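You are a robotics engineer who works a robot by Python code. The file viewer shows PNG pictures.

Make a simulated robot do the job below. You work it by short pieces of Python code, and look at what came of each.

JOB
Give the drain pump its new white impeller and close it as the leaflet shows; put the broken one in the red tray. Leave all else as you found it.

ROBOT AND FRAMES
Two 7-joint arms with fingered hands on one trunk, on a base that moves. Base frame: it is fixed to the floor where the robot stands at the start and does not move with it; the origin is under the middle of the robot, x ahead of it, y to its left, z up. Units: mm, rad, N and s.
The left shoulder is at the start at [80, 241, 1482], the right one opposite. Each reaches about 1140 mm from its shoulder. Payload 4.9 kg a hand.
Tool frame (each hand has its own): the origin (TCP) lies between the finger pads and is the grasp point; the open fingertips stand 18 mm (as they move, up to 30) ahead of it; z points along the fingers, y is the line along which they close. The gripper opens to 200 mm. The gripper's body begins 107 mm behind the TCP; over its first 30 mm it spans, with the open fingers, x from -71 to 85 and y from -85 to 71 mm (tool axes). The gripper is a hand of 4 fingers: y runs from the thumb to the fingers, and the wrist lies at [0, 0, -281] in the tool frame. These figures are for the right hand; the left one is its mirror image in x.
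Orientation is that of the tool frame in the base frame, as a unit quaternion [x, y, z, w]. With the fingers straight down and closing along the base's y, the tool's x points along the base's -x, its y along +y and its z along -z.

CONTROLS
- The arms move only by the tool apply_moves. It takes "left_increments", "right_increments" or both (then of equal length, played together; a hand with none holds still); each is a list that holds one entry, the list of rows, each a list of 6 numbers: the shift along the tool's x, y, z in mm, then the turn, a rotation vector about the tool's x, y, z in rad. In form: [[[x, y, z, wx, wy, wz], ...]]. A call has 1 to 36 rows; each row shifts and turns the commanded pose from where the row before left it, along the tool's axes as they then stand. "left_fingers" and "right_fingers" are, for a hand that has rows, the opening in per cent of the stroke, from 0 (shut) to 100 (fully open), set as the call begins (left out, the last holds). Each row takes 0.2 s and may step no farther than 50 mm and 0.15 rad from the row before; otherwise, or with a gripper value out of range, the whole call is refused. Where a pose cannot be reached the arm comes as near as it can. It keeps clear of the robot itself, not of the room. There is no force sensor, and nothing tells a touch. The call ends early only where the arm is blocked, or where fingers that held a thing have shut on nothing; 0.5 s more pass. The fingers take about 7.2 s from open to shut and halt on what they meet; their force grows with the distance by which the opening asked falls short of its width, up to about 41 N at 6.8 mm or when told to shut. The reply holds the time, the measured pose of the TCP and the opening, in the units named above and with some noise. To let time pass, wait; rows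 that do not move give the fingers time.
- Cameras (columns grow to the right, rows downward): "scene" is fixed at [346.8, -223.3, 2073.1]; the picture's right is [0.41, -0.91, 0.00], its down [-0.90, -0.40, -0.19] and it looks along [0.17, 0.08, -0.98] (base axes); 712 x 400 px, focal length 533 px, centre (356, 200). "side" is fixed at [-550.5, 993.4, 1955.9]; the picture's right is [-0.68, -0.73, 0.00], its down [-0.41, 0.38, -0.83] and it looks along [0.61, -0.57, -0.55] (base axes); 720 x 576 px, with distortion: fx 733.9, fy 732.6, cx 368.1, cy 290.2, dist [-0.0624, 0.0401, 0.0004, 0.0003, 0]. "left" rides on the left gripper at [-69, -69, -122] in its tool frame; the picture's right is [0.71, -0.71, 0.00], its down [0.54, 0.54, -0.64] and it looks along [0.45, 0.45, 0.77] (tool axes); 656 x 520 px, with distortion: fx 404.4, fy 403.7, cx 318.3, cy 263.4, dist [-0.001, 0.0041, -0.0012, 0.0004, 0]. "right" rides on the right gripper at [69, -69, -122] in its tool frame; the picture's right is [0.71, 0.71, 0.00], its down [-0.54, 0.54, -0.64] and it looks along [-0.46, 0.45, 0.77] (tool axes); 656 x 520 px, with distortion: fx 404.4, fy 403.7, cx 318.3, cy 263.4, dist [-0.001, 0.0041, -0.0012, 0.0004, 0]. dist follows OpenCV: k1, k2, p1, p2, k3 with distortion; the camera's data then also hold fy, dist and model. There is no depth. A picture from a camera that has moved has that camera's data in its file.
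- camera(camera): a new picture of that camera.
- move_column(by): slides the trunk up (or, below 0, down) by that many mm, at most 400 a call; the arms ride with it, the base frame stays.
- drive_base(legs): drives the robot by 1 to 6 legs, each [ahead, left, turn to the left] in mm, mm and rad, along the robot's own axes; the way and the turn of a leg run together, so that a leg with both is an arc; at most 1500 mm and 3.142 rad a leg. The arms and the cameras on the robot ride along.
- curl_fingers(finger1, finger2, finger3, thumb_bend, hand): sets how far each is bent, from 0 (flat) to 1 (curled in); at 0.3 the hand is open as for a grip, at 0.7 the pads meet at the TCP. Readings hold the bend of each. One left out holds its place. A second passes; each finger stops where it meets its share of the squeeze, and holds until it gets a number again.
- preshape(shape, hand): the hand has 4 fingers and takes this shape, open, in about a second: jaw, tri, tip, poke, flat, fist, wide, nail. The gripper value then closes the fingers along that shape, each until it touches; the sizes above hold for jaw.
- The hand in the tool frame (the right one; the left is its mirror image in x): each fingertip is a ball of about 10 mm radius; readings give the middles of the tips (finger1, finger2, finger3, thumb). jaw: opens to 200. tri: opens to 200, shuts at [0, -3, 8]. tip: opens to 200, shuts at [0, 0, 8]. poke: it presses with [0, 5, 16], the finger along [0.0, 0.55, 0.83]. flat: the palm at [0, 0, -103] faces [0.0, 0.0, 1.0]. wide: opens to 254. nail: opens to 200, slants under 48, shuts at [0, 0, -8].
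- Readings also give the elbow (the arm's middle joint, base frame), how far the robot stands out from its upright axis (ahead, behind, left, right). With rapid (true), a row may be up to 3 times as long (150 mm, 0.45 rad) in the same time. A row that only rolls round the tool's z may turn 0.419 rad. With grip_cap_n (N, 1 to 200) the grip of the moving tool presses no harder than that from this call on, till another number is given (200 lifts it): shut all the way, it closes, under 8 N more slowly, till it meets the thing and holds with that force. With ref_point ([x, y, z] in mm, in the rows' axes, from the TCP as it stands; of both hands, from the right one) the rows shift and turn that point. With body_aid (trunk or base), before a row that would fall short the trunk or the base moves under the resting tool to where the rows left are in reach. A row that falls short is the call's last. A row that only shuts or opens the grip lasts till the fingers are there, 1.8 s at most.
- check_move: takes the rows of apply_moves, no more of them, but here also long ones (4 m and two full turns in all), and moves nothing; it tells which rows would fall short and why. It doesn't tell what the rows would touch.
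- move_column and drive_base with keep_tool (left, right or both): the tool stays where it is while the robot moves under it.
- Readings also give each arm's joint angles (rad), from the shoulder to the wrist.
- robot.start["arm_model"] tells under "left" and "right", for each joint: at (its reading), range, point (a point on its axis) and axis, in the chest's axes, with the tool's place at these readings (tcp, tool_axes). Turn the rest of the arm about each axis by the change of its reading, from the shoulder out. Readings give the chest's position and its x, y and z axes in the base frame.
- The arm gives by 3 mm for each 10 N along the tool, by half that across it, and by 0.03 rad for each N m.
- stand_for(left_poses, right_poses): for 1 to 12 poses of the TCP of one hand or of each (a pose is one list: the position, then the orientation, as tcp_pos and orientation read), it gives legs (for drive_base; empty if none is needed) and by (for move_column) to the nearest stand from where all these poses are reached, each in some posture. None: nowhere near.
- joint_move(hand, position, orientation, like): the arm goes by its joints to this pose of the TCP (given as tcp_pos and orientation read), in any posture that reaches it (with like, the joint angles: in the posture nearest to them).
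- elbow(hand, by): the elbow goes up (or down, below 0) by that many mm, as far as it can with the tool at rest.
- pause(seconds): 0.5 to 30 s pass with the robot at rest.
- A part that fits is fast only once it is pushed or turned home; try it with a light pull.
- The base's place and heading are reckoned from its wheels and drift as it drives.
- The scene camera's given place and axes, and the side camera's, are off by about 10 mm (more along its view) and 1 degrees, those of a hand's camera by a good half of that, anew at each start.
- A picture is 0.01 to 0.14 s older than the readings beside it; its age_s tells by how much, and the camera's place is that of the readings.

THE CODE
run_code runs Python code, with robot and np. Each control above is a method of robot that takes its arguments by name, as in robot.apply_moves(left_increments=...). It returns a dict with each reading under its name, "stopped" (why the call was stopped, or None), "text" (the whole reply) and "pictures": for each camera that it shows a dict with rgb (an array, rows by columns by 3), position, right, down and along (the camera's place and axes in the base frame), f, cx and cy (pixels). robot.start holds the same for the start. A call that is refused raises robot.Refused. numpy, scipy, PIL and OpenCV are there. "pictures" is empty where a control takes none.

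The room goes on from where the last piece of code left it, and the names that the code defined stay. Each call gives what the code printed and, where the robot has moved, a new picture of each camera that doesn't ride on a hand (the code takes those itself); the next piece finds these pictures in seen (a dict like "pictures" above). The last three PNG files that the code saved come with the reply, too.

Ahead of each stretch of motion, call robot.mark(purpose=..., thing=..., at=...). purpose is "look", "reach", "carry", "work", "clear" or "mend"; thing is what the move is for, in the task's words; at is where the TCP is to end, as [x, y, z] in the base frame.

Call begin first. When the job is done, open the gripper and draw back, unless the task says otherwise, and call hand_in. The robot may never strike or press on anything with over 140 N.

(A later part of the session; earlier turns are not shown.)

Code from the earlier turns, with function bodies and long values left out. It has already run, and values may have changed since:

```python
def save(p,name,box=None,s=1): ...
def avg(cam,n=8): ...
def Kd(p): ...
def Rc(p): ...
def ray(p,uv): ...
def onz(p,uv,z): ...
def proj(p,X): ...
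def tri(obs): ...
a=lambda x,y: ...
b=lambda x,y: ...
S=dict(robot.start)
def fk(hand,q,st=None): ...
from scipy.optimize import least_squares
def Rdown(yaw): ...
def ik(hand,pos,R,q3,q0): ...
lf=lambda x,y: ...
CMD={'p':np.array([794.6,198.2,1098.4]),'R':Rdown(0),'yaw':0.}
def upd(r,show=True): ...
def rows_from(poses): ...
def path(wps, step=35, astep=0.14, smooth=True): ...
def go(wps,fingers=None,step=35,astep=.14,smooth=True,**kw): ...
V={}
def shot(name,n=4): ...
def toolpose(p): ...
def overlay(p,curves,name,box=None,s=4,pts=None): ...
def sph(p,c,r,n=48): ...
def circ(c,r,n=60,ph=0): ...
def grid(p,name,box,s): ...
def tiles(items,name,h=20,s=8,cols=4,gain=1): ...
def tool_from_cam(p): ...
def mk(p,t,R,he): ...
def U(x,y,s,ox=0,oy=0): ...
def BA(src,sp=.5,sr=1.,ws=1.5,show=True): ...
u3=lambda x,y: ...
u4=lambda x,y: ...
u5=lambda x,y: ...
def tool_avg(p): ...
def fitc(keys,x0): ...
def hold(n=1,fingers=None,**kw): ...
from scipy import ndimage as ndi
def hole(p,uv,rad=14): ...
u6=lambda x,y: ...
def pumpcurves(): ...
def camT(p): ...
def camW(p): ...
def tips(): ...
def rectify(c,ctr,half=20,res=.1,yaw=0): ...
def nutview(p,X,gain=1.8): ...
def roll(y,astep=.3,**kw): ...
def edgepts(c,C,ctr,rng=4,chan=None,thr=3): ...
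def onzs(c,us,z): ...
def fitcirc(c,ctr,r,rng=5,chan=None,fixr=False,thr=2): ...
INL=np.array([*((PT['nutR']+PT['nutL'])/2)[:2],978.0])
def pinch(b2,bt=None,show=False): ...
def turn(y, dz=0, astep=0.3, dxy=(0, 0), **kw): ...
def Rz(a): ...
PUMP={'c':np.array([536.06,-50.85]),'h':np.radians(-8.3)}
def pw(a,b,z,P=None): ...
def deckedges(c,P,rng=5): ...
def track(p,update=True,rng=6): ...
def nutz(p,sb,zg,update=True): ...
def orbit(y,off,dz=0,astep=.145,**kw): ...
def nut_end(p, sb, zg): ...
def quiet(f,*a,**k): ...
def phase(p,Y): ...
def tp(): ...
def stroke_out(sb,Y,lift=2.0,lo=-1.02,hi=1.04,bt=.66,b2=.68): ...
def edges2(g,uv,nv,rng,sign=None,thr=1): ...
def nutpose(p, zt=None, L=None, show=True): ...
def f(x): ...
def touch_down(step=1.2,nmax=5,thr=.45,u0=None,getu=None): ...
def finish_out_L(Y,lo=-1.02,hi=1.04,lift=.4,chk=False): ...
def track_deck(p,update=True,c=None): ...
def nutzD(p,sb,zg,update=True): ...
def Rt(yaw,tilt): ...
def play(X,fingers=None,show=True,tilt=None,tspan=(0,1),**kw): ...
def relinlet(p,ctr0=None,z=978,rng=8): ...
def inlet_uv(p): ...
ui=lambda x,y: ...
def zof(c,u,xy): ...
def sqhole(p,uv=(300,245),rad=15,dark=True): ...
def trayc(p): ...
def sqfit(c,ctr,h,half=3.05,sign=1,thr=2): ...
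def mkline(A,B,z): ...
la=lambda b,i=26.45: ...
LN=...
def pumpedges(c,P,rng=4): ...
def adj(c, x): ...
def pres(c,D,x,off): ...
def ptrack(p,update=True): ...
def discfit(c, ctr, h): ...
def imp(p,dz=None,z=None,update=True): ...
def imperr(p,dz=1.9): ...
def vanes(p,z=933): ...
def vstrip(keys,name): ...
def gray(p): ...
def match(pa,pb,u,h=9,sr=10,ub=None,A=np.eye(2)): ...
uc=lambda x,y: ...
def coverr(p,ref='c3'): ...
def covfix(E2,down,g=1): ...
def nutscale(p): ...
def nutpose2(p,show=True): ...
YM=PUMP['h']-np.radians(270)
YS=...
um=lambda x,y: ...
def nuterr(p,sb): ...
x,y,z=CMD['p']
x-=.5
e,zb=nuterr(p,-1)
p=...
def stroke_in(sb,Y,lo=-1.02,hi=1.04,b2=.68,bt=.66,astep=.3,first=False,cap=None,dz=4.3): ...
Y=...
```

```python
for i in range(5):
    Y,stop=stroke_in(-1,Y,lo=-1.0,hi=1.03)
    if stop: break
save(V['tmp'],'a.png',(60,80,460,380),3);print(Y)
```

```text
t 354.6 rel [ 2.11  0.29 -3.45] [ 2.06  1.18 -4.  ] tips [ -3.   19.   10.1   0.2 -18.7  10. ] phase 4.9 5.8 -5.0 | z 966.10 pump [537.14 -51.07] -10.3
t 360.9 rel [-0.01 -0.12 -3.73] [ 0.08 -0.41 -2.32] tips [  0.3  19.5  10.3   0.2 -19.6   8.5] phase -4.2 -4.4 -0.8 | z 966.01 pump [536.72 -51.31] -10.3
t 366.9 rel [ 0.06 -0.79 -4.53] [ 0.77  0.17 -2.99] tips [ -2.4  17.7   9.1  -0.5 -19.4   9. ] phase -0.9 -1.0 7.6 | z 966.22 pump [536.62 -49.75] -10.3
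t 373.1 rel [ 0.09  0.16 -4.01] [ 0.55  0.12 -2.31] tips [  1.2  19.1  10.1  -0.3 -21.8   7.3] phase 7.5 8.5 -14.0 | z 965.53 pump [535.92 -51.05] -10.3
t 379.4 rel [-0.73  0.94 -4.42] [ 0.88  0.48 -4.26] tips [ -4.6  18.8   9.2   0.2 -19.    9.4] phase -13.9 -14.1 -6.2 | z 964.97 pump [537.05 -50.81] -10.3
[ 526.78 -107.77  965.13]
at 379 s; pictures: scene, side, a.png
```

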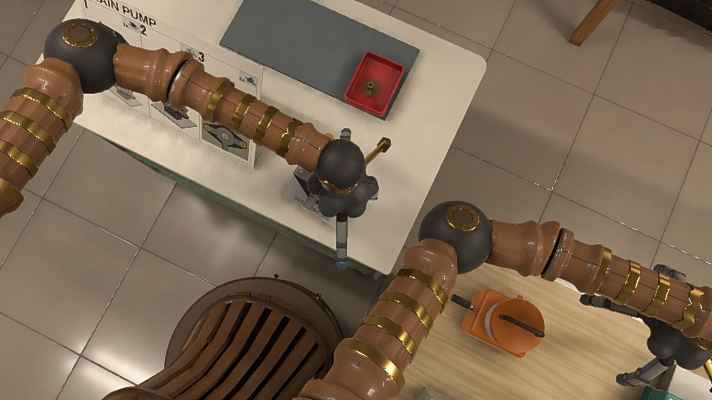

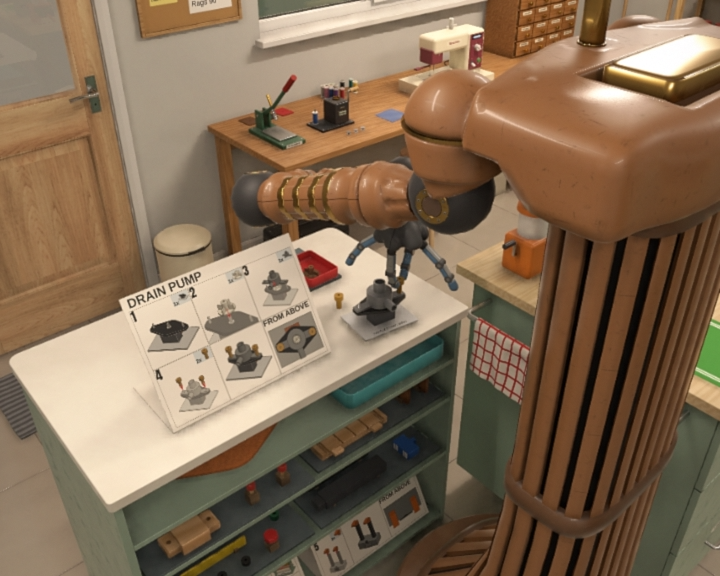

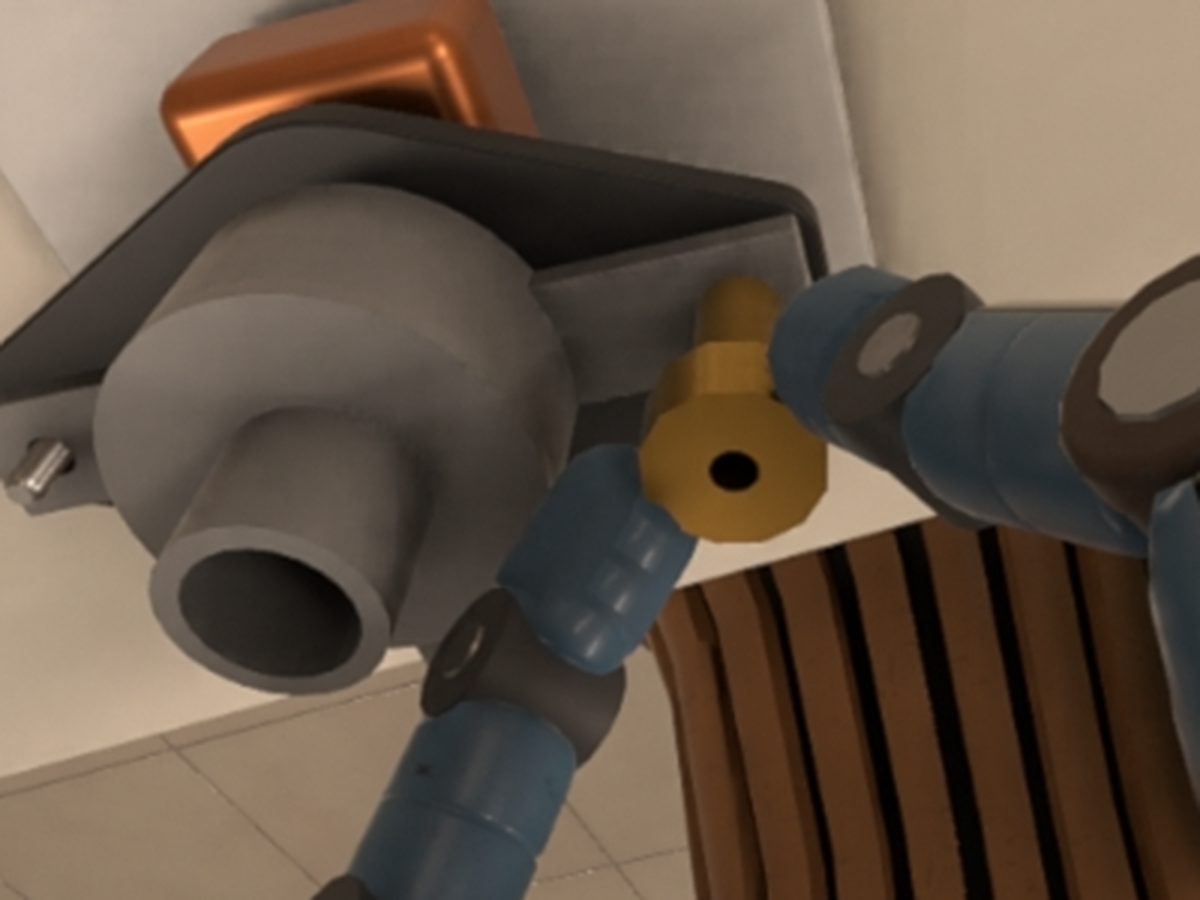

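```python
for i in range(2):
    h0=PUMP['h'];Y,stop=stroke_in(-1,Y,lo=-.97,hi=1.0,astep=.25)
    if stop or abs(PUMP['h']-h0)>.015 or abs(tp()[0])>5.5: break
save(V['tmp'],'a.png',(60,80,460,380),3);print(Y)
```

```text
t 385.8 rel [-1.07 -1.11 -3.59] [ 1.05 -0.13 -3.15] tips [ -2.   18.8  10.   -0.1 -20.9   9. ] phase -6.6 -6.2 -8.3 | z 965.22 pump [537.11 -51.32] -10.3
t 392.2 rel [ 0.72 -0.78 -4.29] [-0.59  0.5  -4.32] tips [  3.4  19.   11.2  -0.2 -19.5   7.5] phase -8.1 -8.0 -9.4 | z 964.53 pump [536.32 -51.01] -10.3
[ 526.8  -108.07  964.63]
at 392 s; pictures: scene, side, a.png
```

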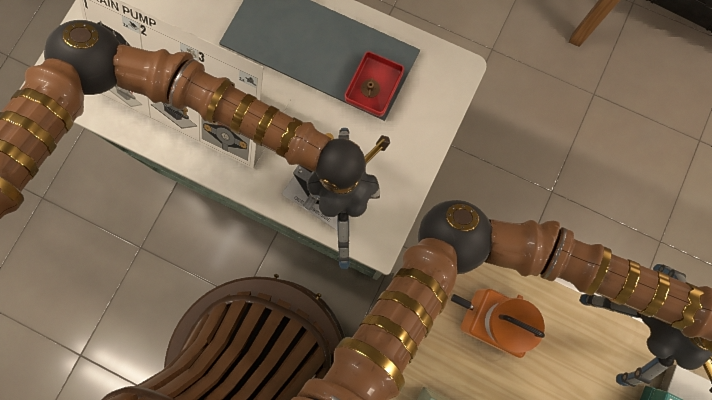

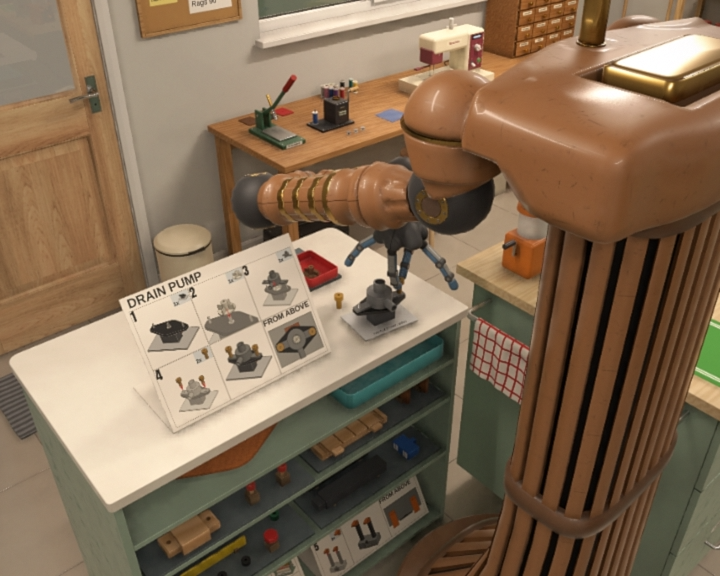

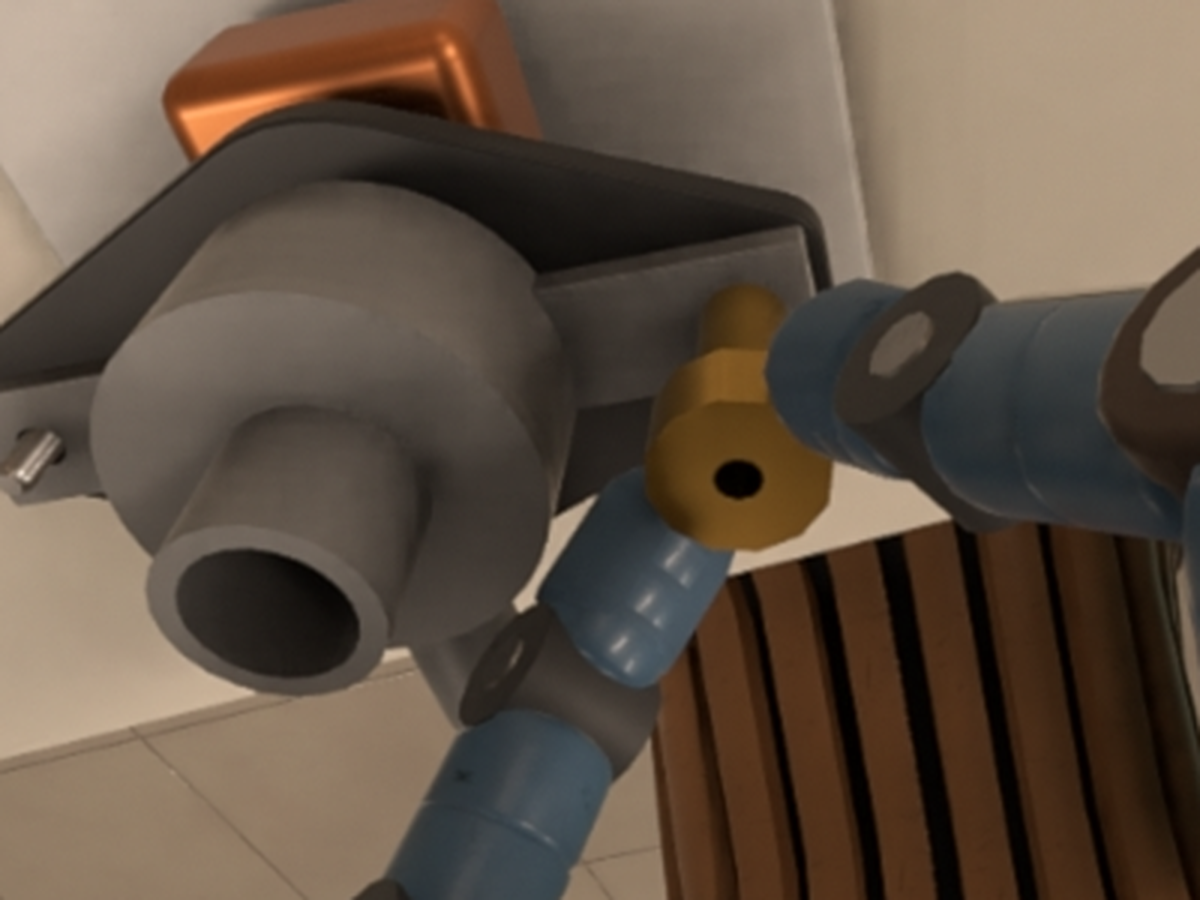

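```python
def scene_pump():
    # turn of the pump's plate, from the table-fixed side camera, as a second check
    return avg('side',2)
def plate_heading(p):
    # direction of the pump plate's and deck's straight edges in the rectified picture
    c=camW(p);D=pumpedges(c,PUMP,8);g=ndi.gaussian_filter(c['rgb'].astype(float).mean(2),.6);hs=[];ws=[]
    for k,l in LN.items():
        if k[0]=='e': continue
        C=np.array([pw(*(l['A']+(l['B']-l['A'])*s),l['z']) for s in np.linspace(.25,1,40)]);n=Rz(PUMP['h'])@np.r_[l['n'],0];uv=proj(c,C);us=edges2(g,uv,proj(c,C+n*.1)-uv,9,1,14)
        if len(us)<14: continue
        X=(onzs(c,us,l['z'])[:,:2]-PUMP['c'])@Rz(PUMP['h'])[:2,:2];d=np.array([-l['n'][1],l['n'][0]]);s=X@d;o=X@l['n'];s=s-s.mean()
        f=least_squares(lambda x:o-x[0]-x[1]*s,[np.median(o),0],loss='cauchy',f_scale=.08);ok=abs(f.fun)<.15
        if ok.sum()>=14 and abs(f.x[1])<.2: hs.append(-f.x[1]);ws.append(s[ok].var()*ok.sum())
    return np.degrees(PUMP['h']+np.average(hs,weights=ws)) if hs else np.nan
def snug(sb,Y,hi=.95,lo=-.95,st=.33):
    quiet(pinch,.635,.63);tgt=np.r_[Y[:2],Y[2]+4.3]-CMD['p']
    turn(YM+hi,tgt[2],.41,dxy=tgt[:2],show=False,grip_cap_n=200);quiet(pinch,.70,.66)
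    return snug_on(sb,Y,lo,st)
def snug_on(sb,Y,lo=-.95,st=.33):
    p=shot('tmp',2);ph=phase(p,Y);hh=plate_heading(p);print('start',ph,'%.2f'%hh,tp())
    while CMD['yaw']-st>YM+lo-.09:
        play([np.r_[CMD['p'],CMD['yaw']-st/2],np.r_[CMD['p'],CMD['yaw']-st]],show=False);p=shot('tmp',2);p2=phase(p,Y);h2=plate_heading(p);d=(ph-p2+4)%30-4
        print('t',S['time_s'],'yaw %.2f'%(CMD['yaw']-YM),'phase',p2,'turned %.1f'%d,'pump %.2f'%h2,'tips',tp());dn=d-(hh-h2);ph,hh=p2,h2
        if not dn>9: return True
    return False
print(snug(-1,Y));save(V['tmp'],'a.png',(60,20,500,380),2.5)
```

```text
start -6.6 -10.06 [  0.2  18.2  13.3   0.  -19.    8.1]
t 397.0 yaw 0.62 phase 13.1 turned 10.3 pump -10.04 tips [  1.9  18.5  14.1  -0.1 -20.    7.4]
t 397.7 yaw 0.29 phase -3.8 turned 16.9 pump -10.05 tips [  1.9  18.5  14.1   0.2 -19.    7.1]
t 398.4 yaw -0.04 phase 8.9 turned 17.3 pump -10.02 tips [  2.   19.2  13.2   0.2 -19.    7.1]
t 399.1 yaw -0.37 phase -10.1 turned 19.0 pump -10.16 tips [  2.   19.2  13.2   0.2 -19.    7.1]
t 399.8 yaw -0.70 phase 2.9 turned 17.0 pump -10.12 tips [  2.4  18.8  14.   -0.1 -17.6   5.8]
t 400.5 yaw -1.03 phase 14.1 turned 18.8 pump -10.10 tips [  2.1  18.9  14.4  -0.4 -19.8   7.3]
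False
at 400 s; pictures: scene, side, a.png
```

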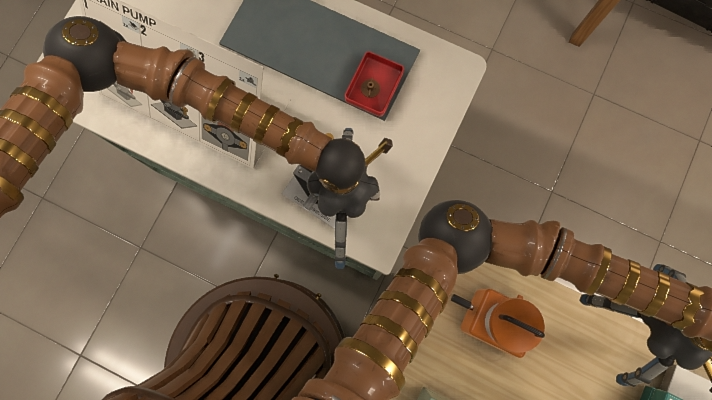

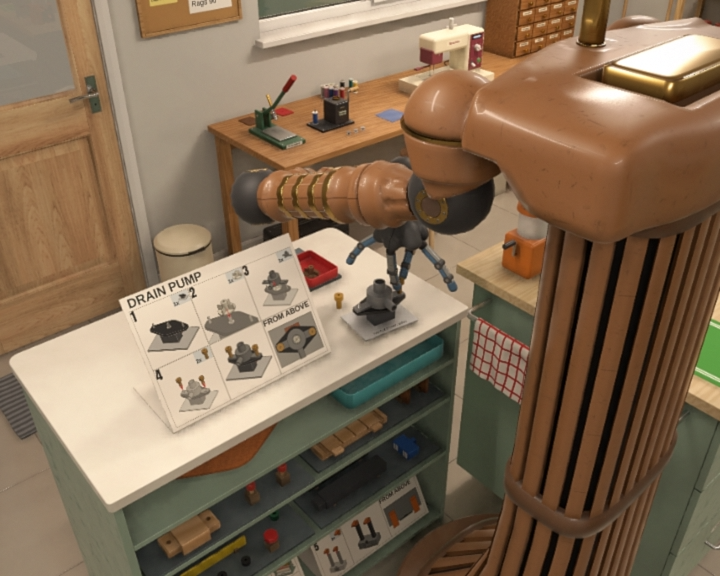

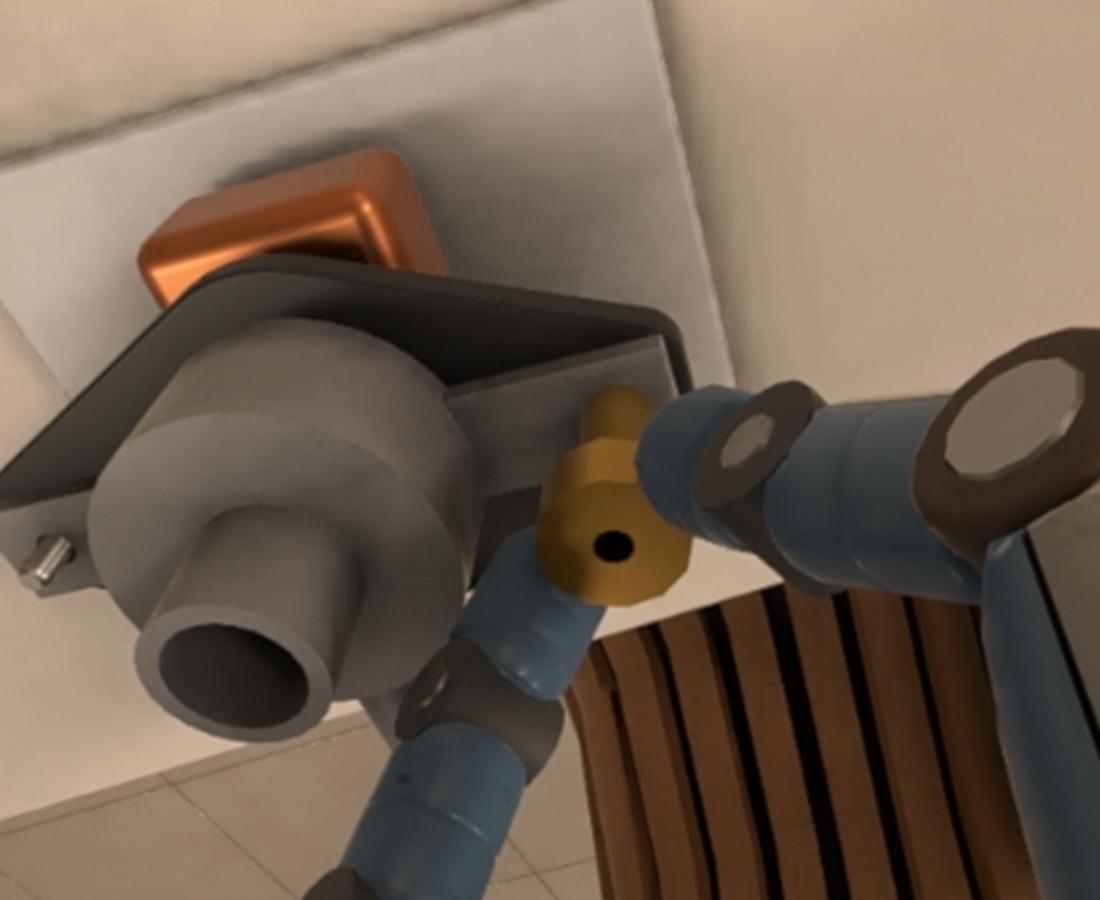

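```python
nutzD(V['tmp'],-1,964.3);Y[2]=964.3
print(snug(-1,Y,hi=.95,lo=-.75));save(V['tmp'],'a.png',(60,20,500,380),2.5)
```

```text
deck [536.86 -49.74] h -10.31 [40, 32] e 0.02 nut z 964.58 miss [0.61 1.16]
start 14.3 -10.03 [ -1.1  18.4  12.8   0.3 -20.5   7.1]
t 406.3 yaw 0.62 phase 14.2 turned 0.1 pump -10.09 tips [  2.   18.8  13.9  -0.2 -18.9   6.6]
True
at 406 s; pictures: scene, side, a.png
```

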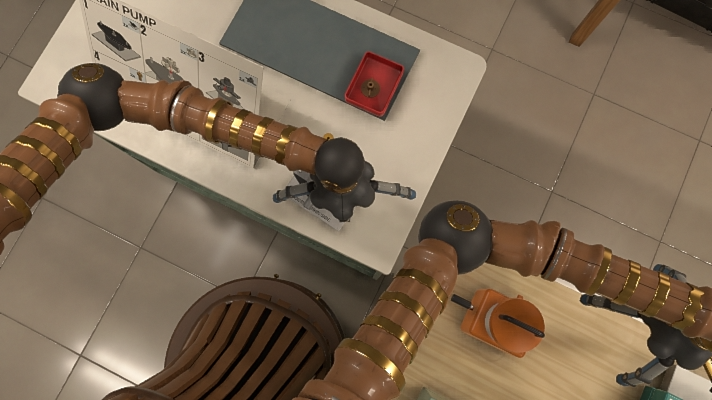

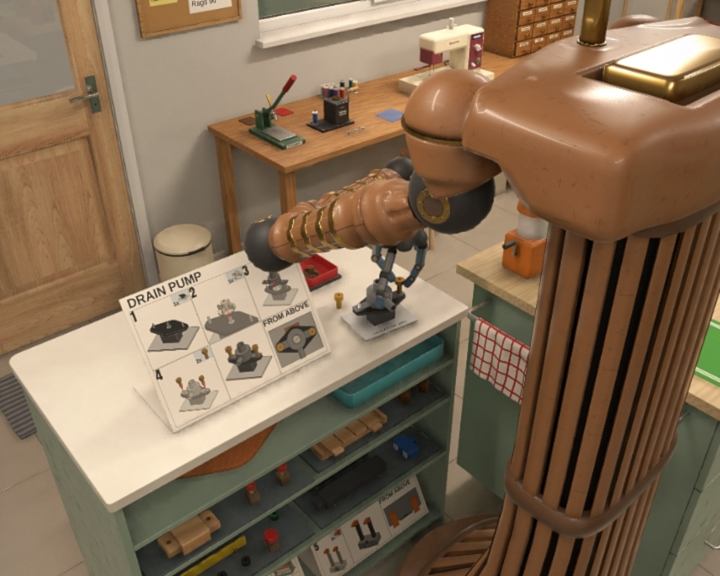

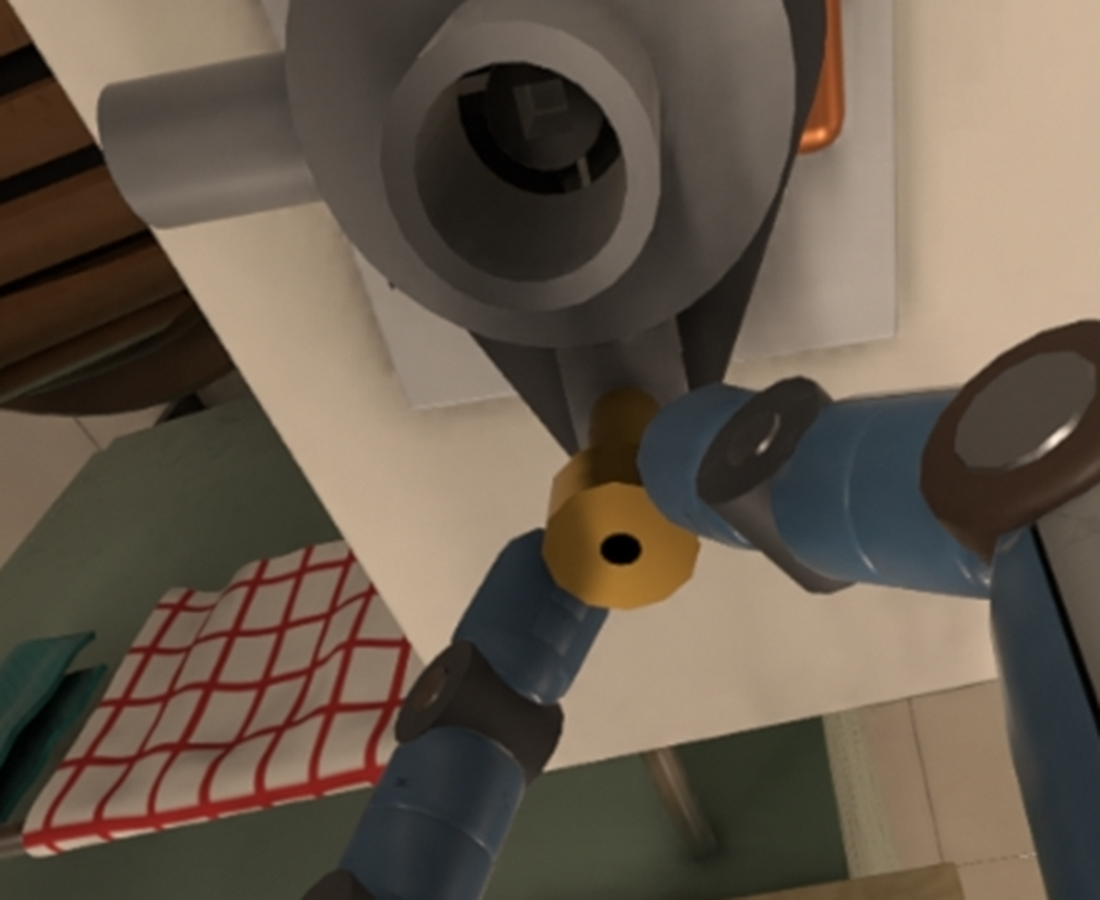

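```python
print(snug_on(-1,Y,lo=-.75))
```

```text
start 14.3 -10.09 [  2.   18.8  13.9  -0.2 -18.9   6.6]
t 407.1 yaw 0.29 phase -2.6 turned 16.9 pump -10.14 tips [  3.3  18.3  14.2  -0.2 -18.9   6.6]
t 407.8 yaw -0.04 phase 8.4 turned 19.0 pump -10.00 tips [  3.3  18.3  14.2  -0.2 -18.9   6.6]
t 408.5 yaw -0.37 phase -6.2 turned 14.6 pump -10.03 tips [  3.8  18.3  14.3  -0.2 -18.9   6.6]
t 409.3 yaw -0.70 phase 11.3 turned 12.5 pump -10.07 tips [  5.1  17.1  13.5  -0.2 -18.9   6.6]
False
at 409 s; pictures: scene, side
```

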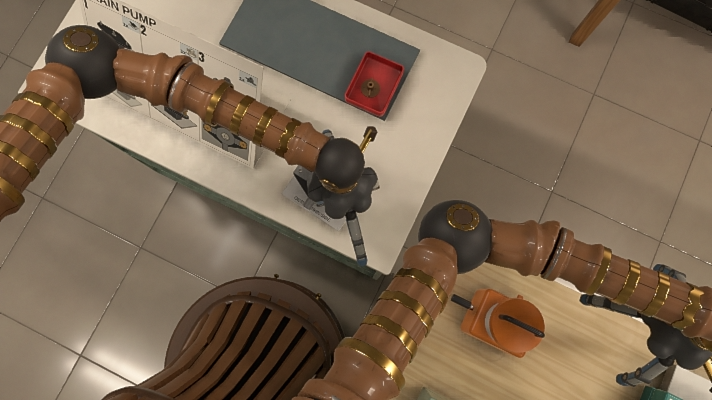

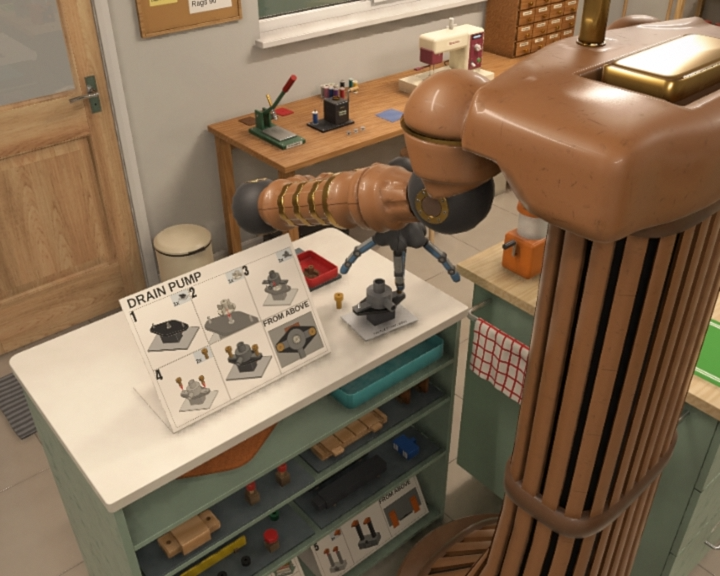

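```python
def snug_on(sb,Y,lo=-.95,st=.33,skip=1):
    p=shot('tmp',2);ph=phase(p,Y);hh=plate_heading(p);print('start',ph,'%.2f'%hh,tp());i=0
    while CMD['yaw']-st>YM+lo-.09:
        play([np.r_[CMD['p'],CMD['yaw']-st/2],np.r_[CMD['p'],CMD['yaw']-st]],show=False);p=shot('tmp',2);p2=phase(p,Y);h2=plate_heading(p);d=(ph-p2+4)%30-4
        print('t',S['time_s'],'yaw %.2f'%(CMD['yaw']-YM),'phase',p2,'turned %.1f'%d,'pump %.2f'%h2,'tips',tp());dp=hh-h2;dn=d-dp;ph,hh=p2,h2;i+=1
        if abs(dp)>1.5 or abs(tp()[0])>9 or (i>skip and not dn>5): return True
    return False
nutzD(V['tmp'],-1,964.3)
print(snug(-1,Y,hi=.95,lo=-.75));save(V['tmp'],'a.png',(60,20,500,380),2.5)
```

```text
deck [537.09 -50.71] h -10.35 [39, 34] e 0.03 nut z 963.89 miss [0.15 1.05]
start 11.7 -10.05 [  0.2  16.3  12.8  -0.9 -20.7   8.4]
t 414.2 yaw 0.62 phase 4.6 turned 7.1 pump -10.06 tips [  2.   17.4  12.7  -0.5 -21.9   7.3]
t 415.0 yaw 0.29 phase 3.7 turned 0.9 pump -10.01 tips [  5.3  17.7  12.7   0.4 -19.7   7.9]
True
at 415 s; pictures: scene, side, a.png
```

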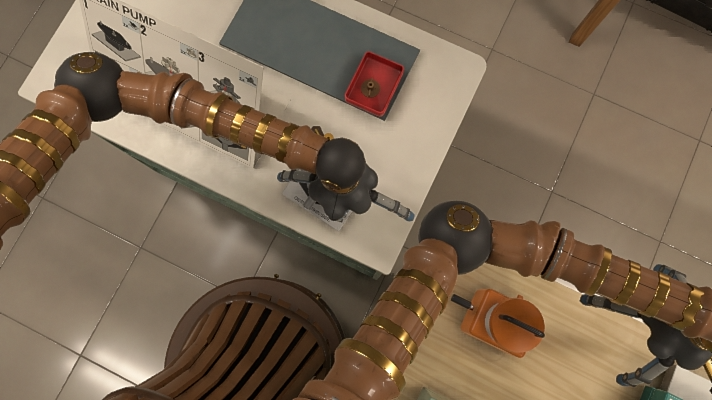

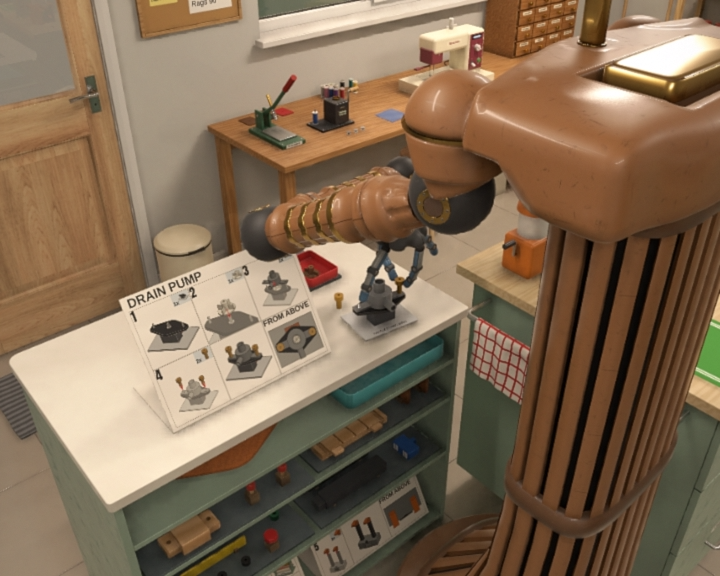

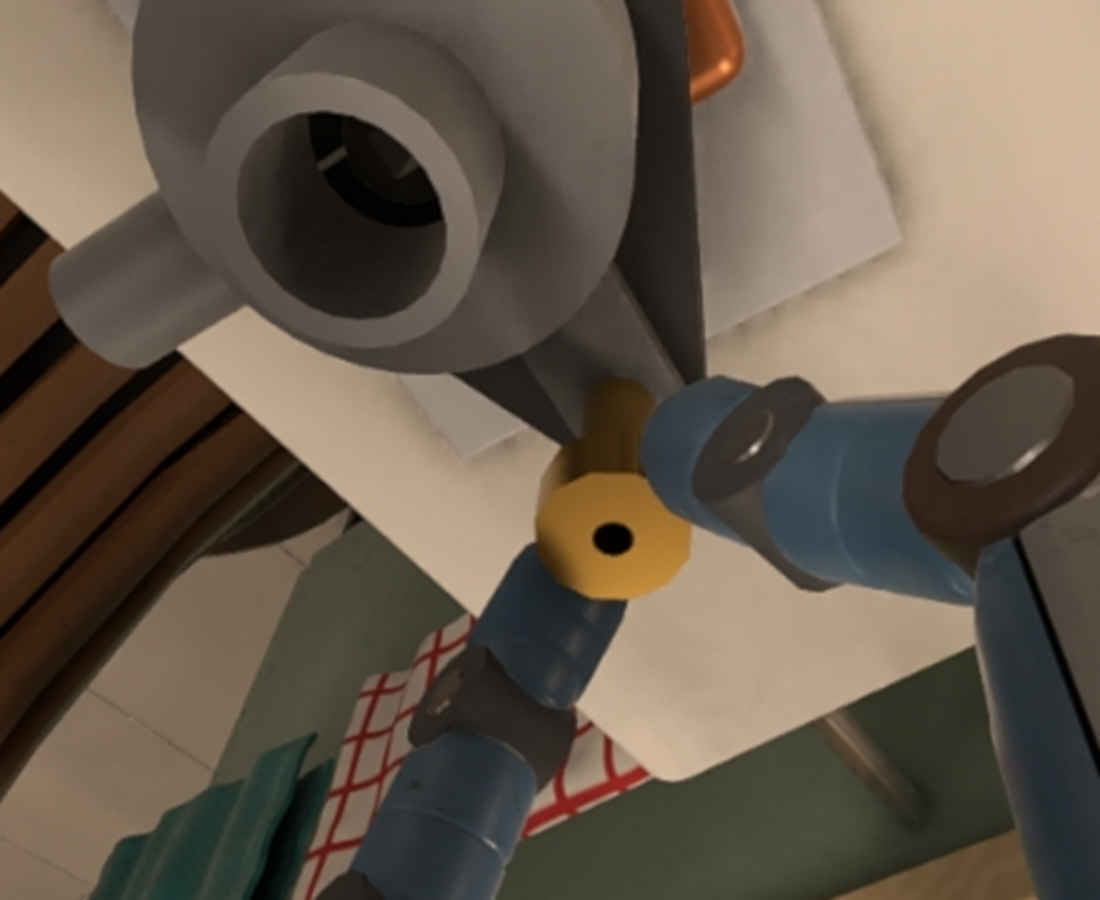

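```python
print(snug_on(-1,Y,lo=-.5,st=.28,skip=0))
```

```text
start 3.8 -10.00 [  5.3  17.7  12.7   0.4 -19.7   7.9]
t 415.8 yaw 0.01 phase 5.5 turned -1.7 pump -9.70 tips [  7.1  16.9  13.4   0.4 -19.7   7.9]
True
at 416 s; pictures: scene, side
```

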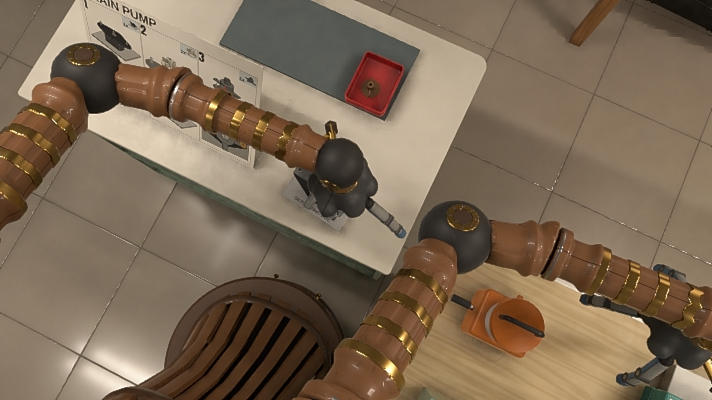

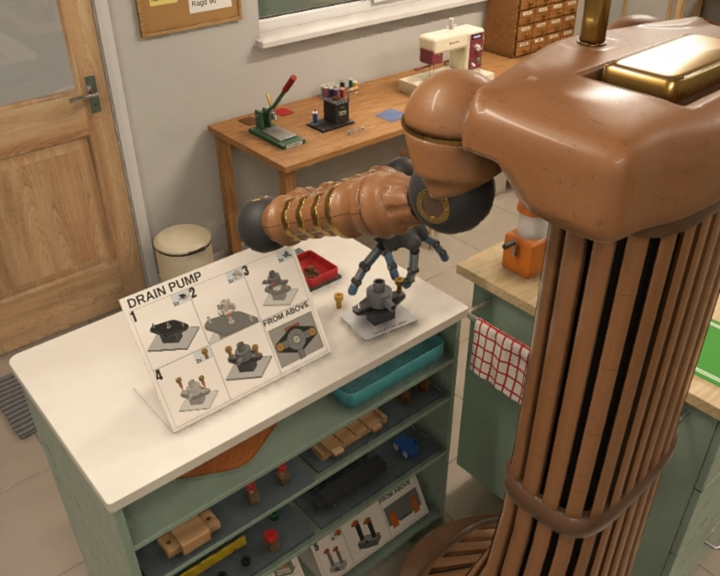

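```python
robot.mark(purpose='clear',thing='right thumb nut',at=[527,-108,1005])
pinch(.63,.625);p=shot('rdone',3);print(phase(p,Y));nutpose2(p);print(plate_heading(p))
robot.mark(purpose='reach',thing='left thumb nut',at=[649,-11,904])
x,y,z=CMD['p'];yw=CMD['yaw'];nx,ny=649.4,-10.6;YN=-3.97
X=np.vstack([path([(x,y,1003,yw),(570,-80,1012,-4.6),(640,-18,990,YN),(nx,ny,935,YN)],step=19),[[nx,ny,923,YN],[nx,ny,913,YN],[nx,ny,906.5,YN]]])
play(X,fingers=18,grip_cap_n=12);tips();p=shot('o0',3);top,bot=nutpose2(p);print(tool_avg(p)[1].T@top);save(p,'a.png',None,1.5)
```

```text
tips [[-139.4, -0.3, -8.7], [-0.3, 28.7, 9.4], [140.2, -0.2, -10.4], [-0.4, -28.8, 7.4]] [0.1, 0.63, 0.01, 0.62] fingers
5.6
   r 12.090 top [-0.7  -0.8  -4.36] bot-top [0.19 0.04] tool [-0.08 -0.3 ] 40 res 0.06
-9.674180173733683
t 420.9 stop None pos [650.4 -10.1 905.7] err [ 1.   0.5 -0.8] rot err(mrad) [ 7.1   1.25 -1.34] w 34.3 q [ 0.4   1.03 -1.65  1.51  1.03 -1.48 -1.24]
   tips [[-145.8, -0.2, -13.9], [0.4, 26.3, 9.0], [144.6, -0.6, -11.9], [-0.3, -28.5, 7.7]] [0.0, 0.63, 0.0, 0.63] tip
   r 12.101 top [-1.29 -1.58 -4.62] bot-top [0.13 0.08] tool [0.25 0.01] 40 res 0.04
[0.32 2.04 4.61]
at 421 s; pictures: scene, side, a.png
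```

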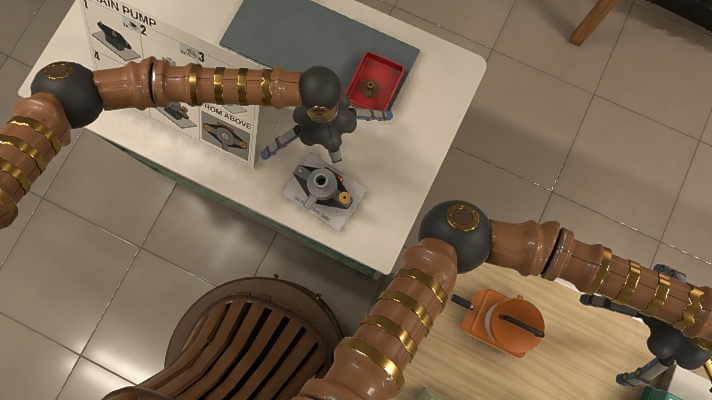

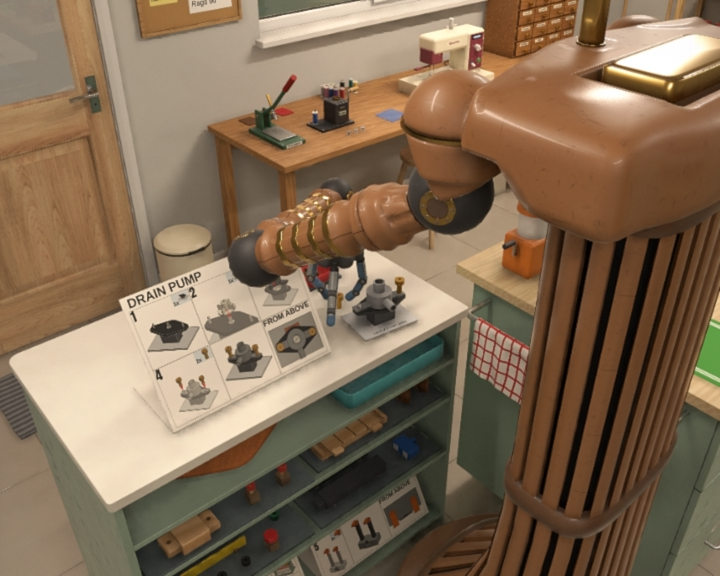

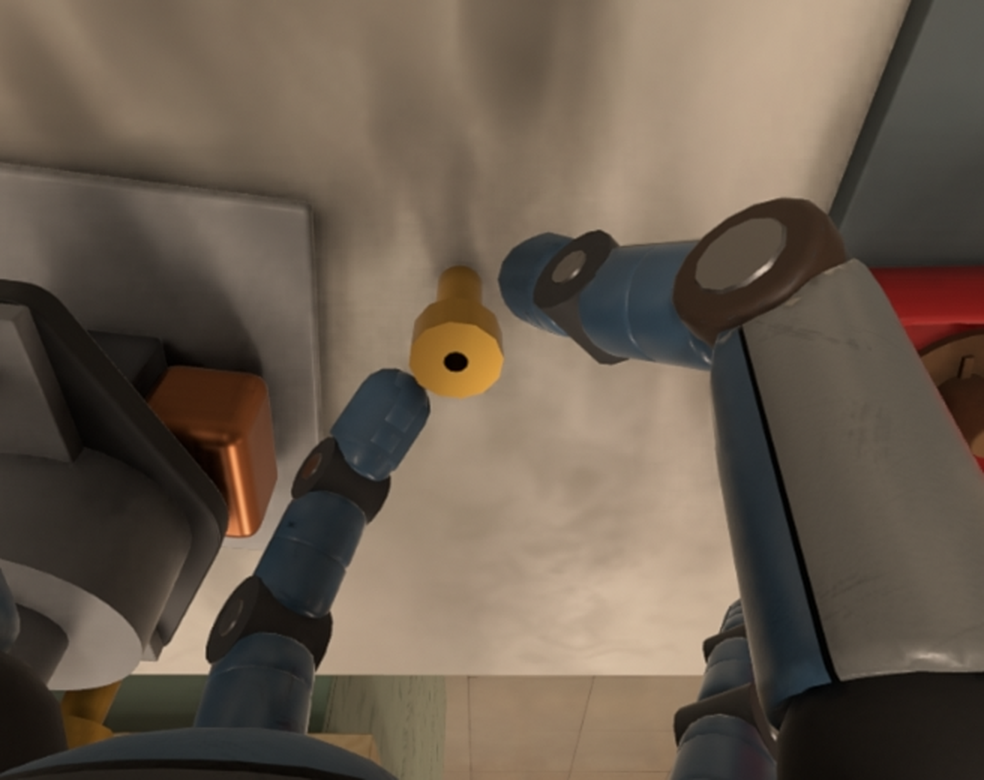

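```python
play([np.r_[CMD['p']+[-1.0,-1.2,-1.0],YN]]);p=shot('tmp',2);top,bot=nutpose2(p);e=tool_avg(p)[1].T@top;print(e)
if np.linalg.norm(e[:2])<1.5:
    hold(1,0,grip_cap_n=7);tips();p=shot('o1',3);nutpose2(p)
    upd(robot.curl_fingers(finger1=.45,finger3=0,hand='left'));tips();p=shot('o1',3);nutpose2(p);save(p,'a.png',(200,120,430,310),4)
```

```text
t 421.3 stop None pos [649.7 -11.1 905. ] err [ 1.3  0.7 -0.5] rot err(mrad) [ 7.1   1.25 -1.34] w 34.3 q [ 0.39  1.03 -1.65  1.51  1.03 -1.48 -1.24]
   r 12.173 top [-0.54  0.13 -3.9 ] bot-top [0.11 0.11] tool [ 0.22 -0.01] 40 res 0.04
[-0.43  0.33  3.9 ]
t 422.8 stop None pos [649.7 -11.  904.8] err [ 1.3  0.8 -0.7] rot err(mrad) [ 7.1   1.25 -1.34] w 19.1 q [ 0.4   1.03 -1.65  1.51  1.03 -1.48 -1.24]
   tips [[-133.7, 0.1, -3.9], [1.2, 18.9, 7.2], [132.7, 0.3, -1.3], [0.1, -20.7, 7.0]] [0.14, 0.66, 0.14, 0.66] tip
   r 12.213 top [ 0.06  0.46 -3.42] bot-top [-0.06 -0.27] tool [0.38 0.37] 40 res 0.05
t 423.8 stop None pos [649.8 -11.1 904.9] err [ 1.4  0.7 -0.6] rot err(mrad) [ 6.3  -0.58  1.3 ] w 104.0 q [ 0.4   1.03 -1.65  1.51  1.03 -1.48 -1.24]
   tips [[-118.5, -0.6, 6.4], [1.2, 18.9, 7.2], [132.7, 0.3, -1.3], [0.1, -20.7, 7.0]] [0.25, 0.66, 0.13, 0.66] fingers
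   r 12.225 top [ 0.04  0.63 -3.43] bot-top [-0.12 -0.42] tool [0.41 0.53] 40 res 0.05
at 424 s; pictures: scene, side, a.png
```

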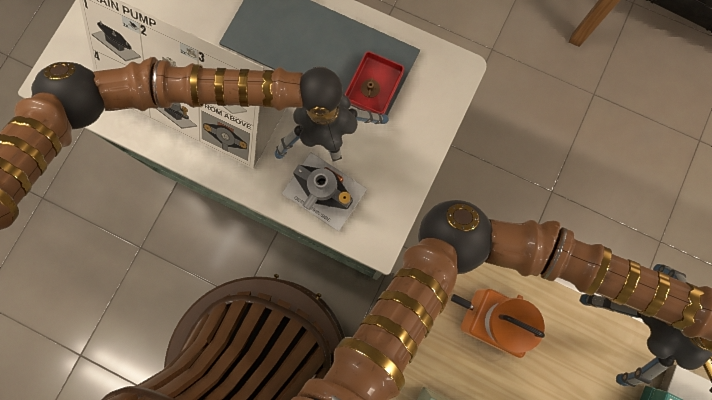

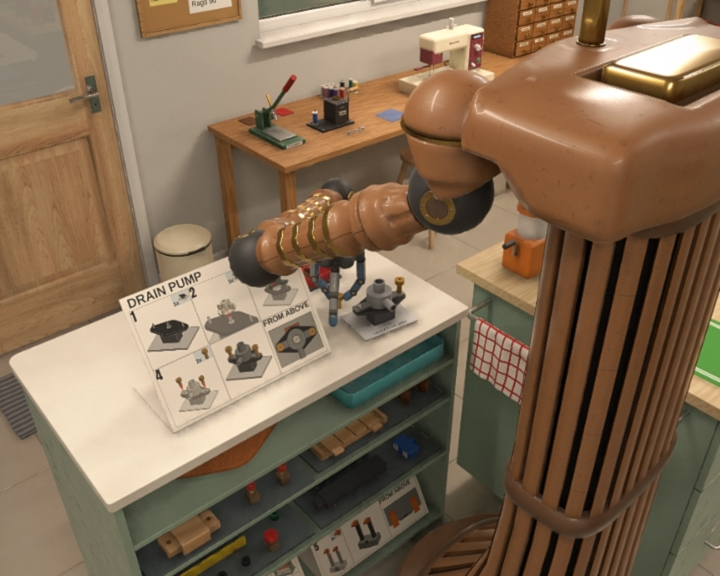

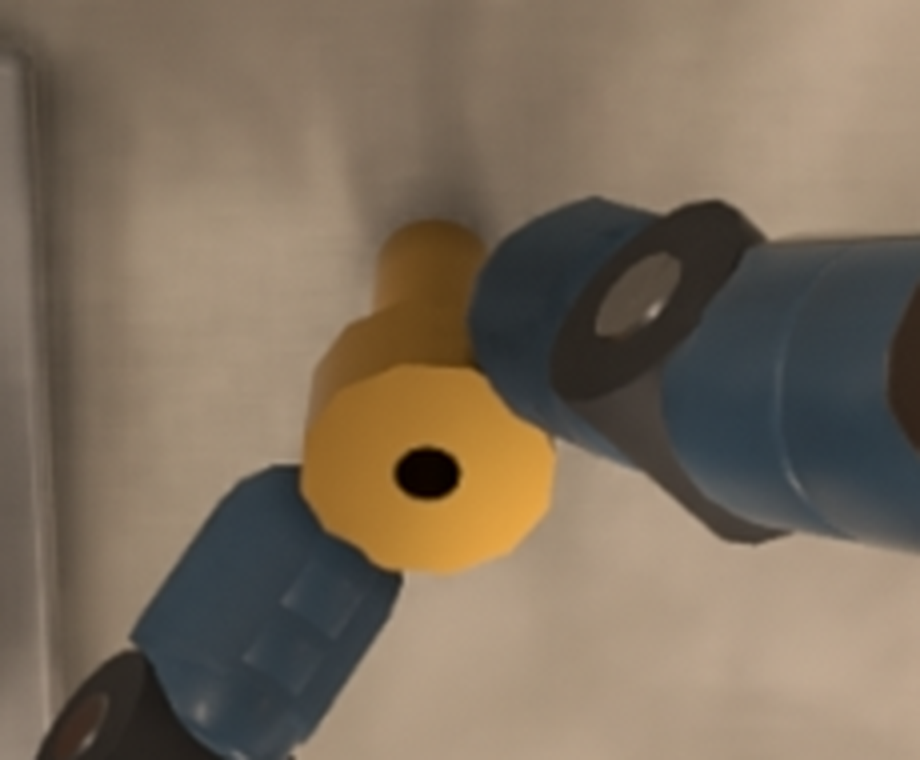

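```python
PUMP.update(c=np.array([536.5,-49.4]),h=np.radians(-9.9));YM=PUMP['h']-np.radians(270);SL=pw(0,60,936);YS=YM+1.0;print(SL)
robot.mark(purpose='carry',thing='left thumb nut',at=[547,10,972])
x,y,z=CMD['p'];yw=CMD['yaw']
X=np.array([[x,y,z+4,yw],[x,y,z+12,yw]]);keep=CMD['p'].copy();CMD['p']=X[-1][:3].copy()
X=np.vstack([X,path([(x-3,y-2,990,yw),(600,-6,1003,YS),(SL[0],SL[1],998,YS)],step=17)]);CMD['p']=keep
play(X);tips();p=shot('o2',6);nutpose2(p);save(p,'a.png',(200,80,440,400),3.5);save(p,'b.png',(285,135,330,190),16)
```

```text
[546.82   9.71 936.  ]
t 427.2 stop None pos [546.8   8.7 996.2] err [-0.02 -1.01 -1.8 ] rot err(mrad) [ 1.14 -2.59  0.77] w 102.0 q [ 0.55  1.05 -1.67  1.94  1.05 -1.67 -0.92]
   tips [[-115.8, 0.6, 7.4], [1.2, 18.9, 7.2], [132.6, 0.3, -1.3], [0.1, -20.7, 7.0]] [0.26, 0.66, 0.14, 0.66] fingers
   r 12.286 top [ 0.21  1.3  -2.29] bot-top [-0.01 -0.91] tool [0.61 0.76] 40 res 0.05
at 427 s; pictures: scene, side, a.png, b.png
```

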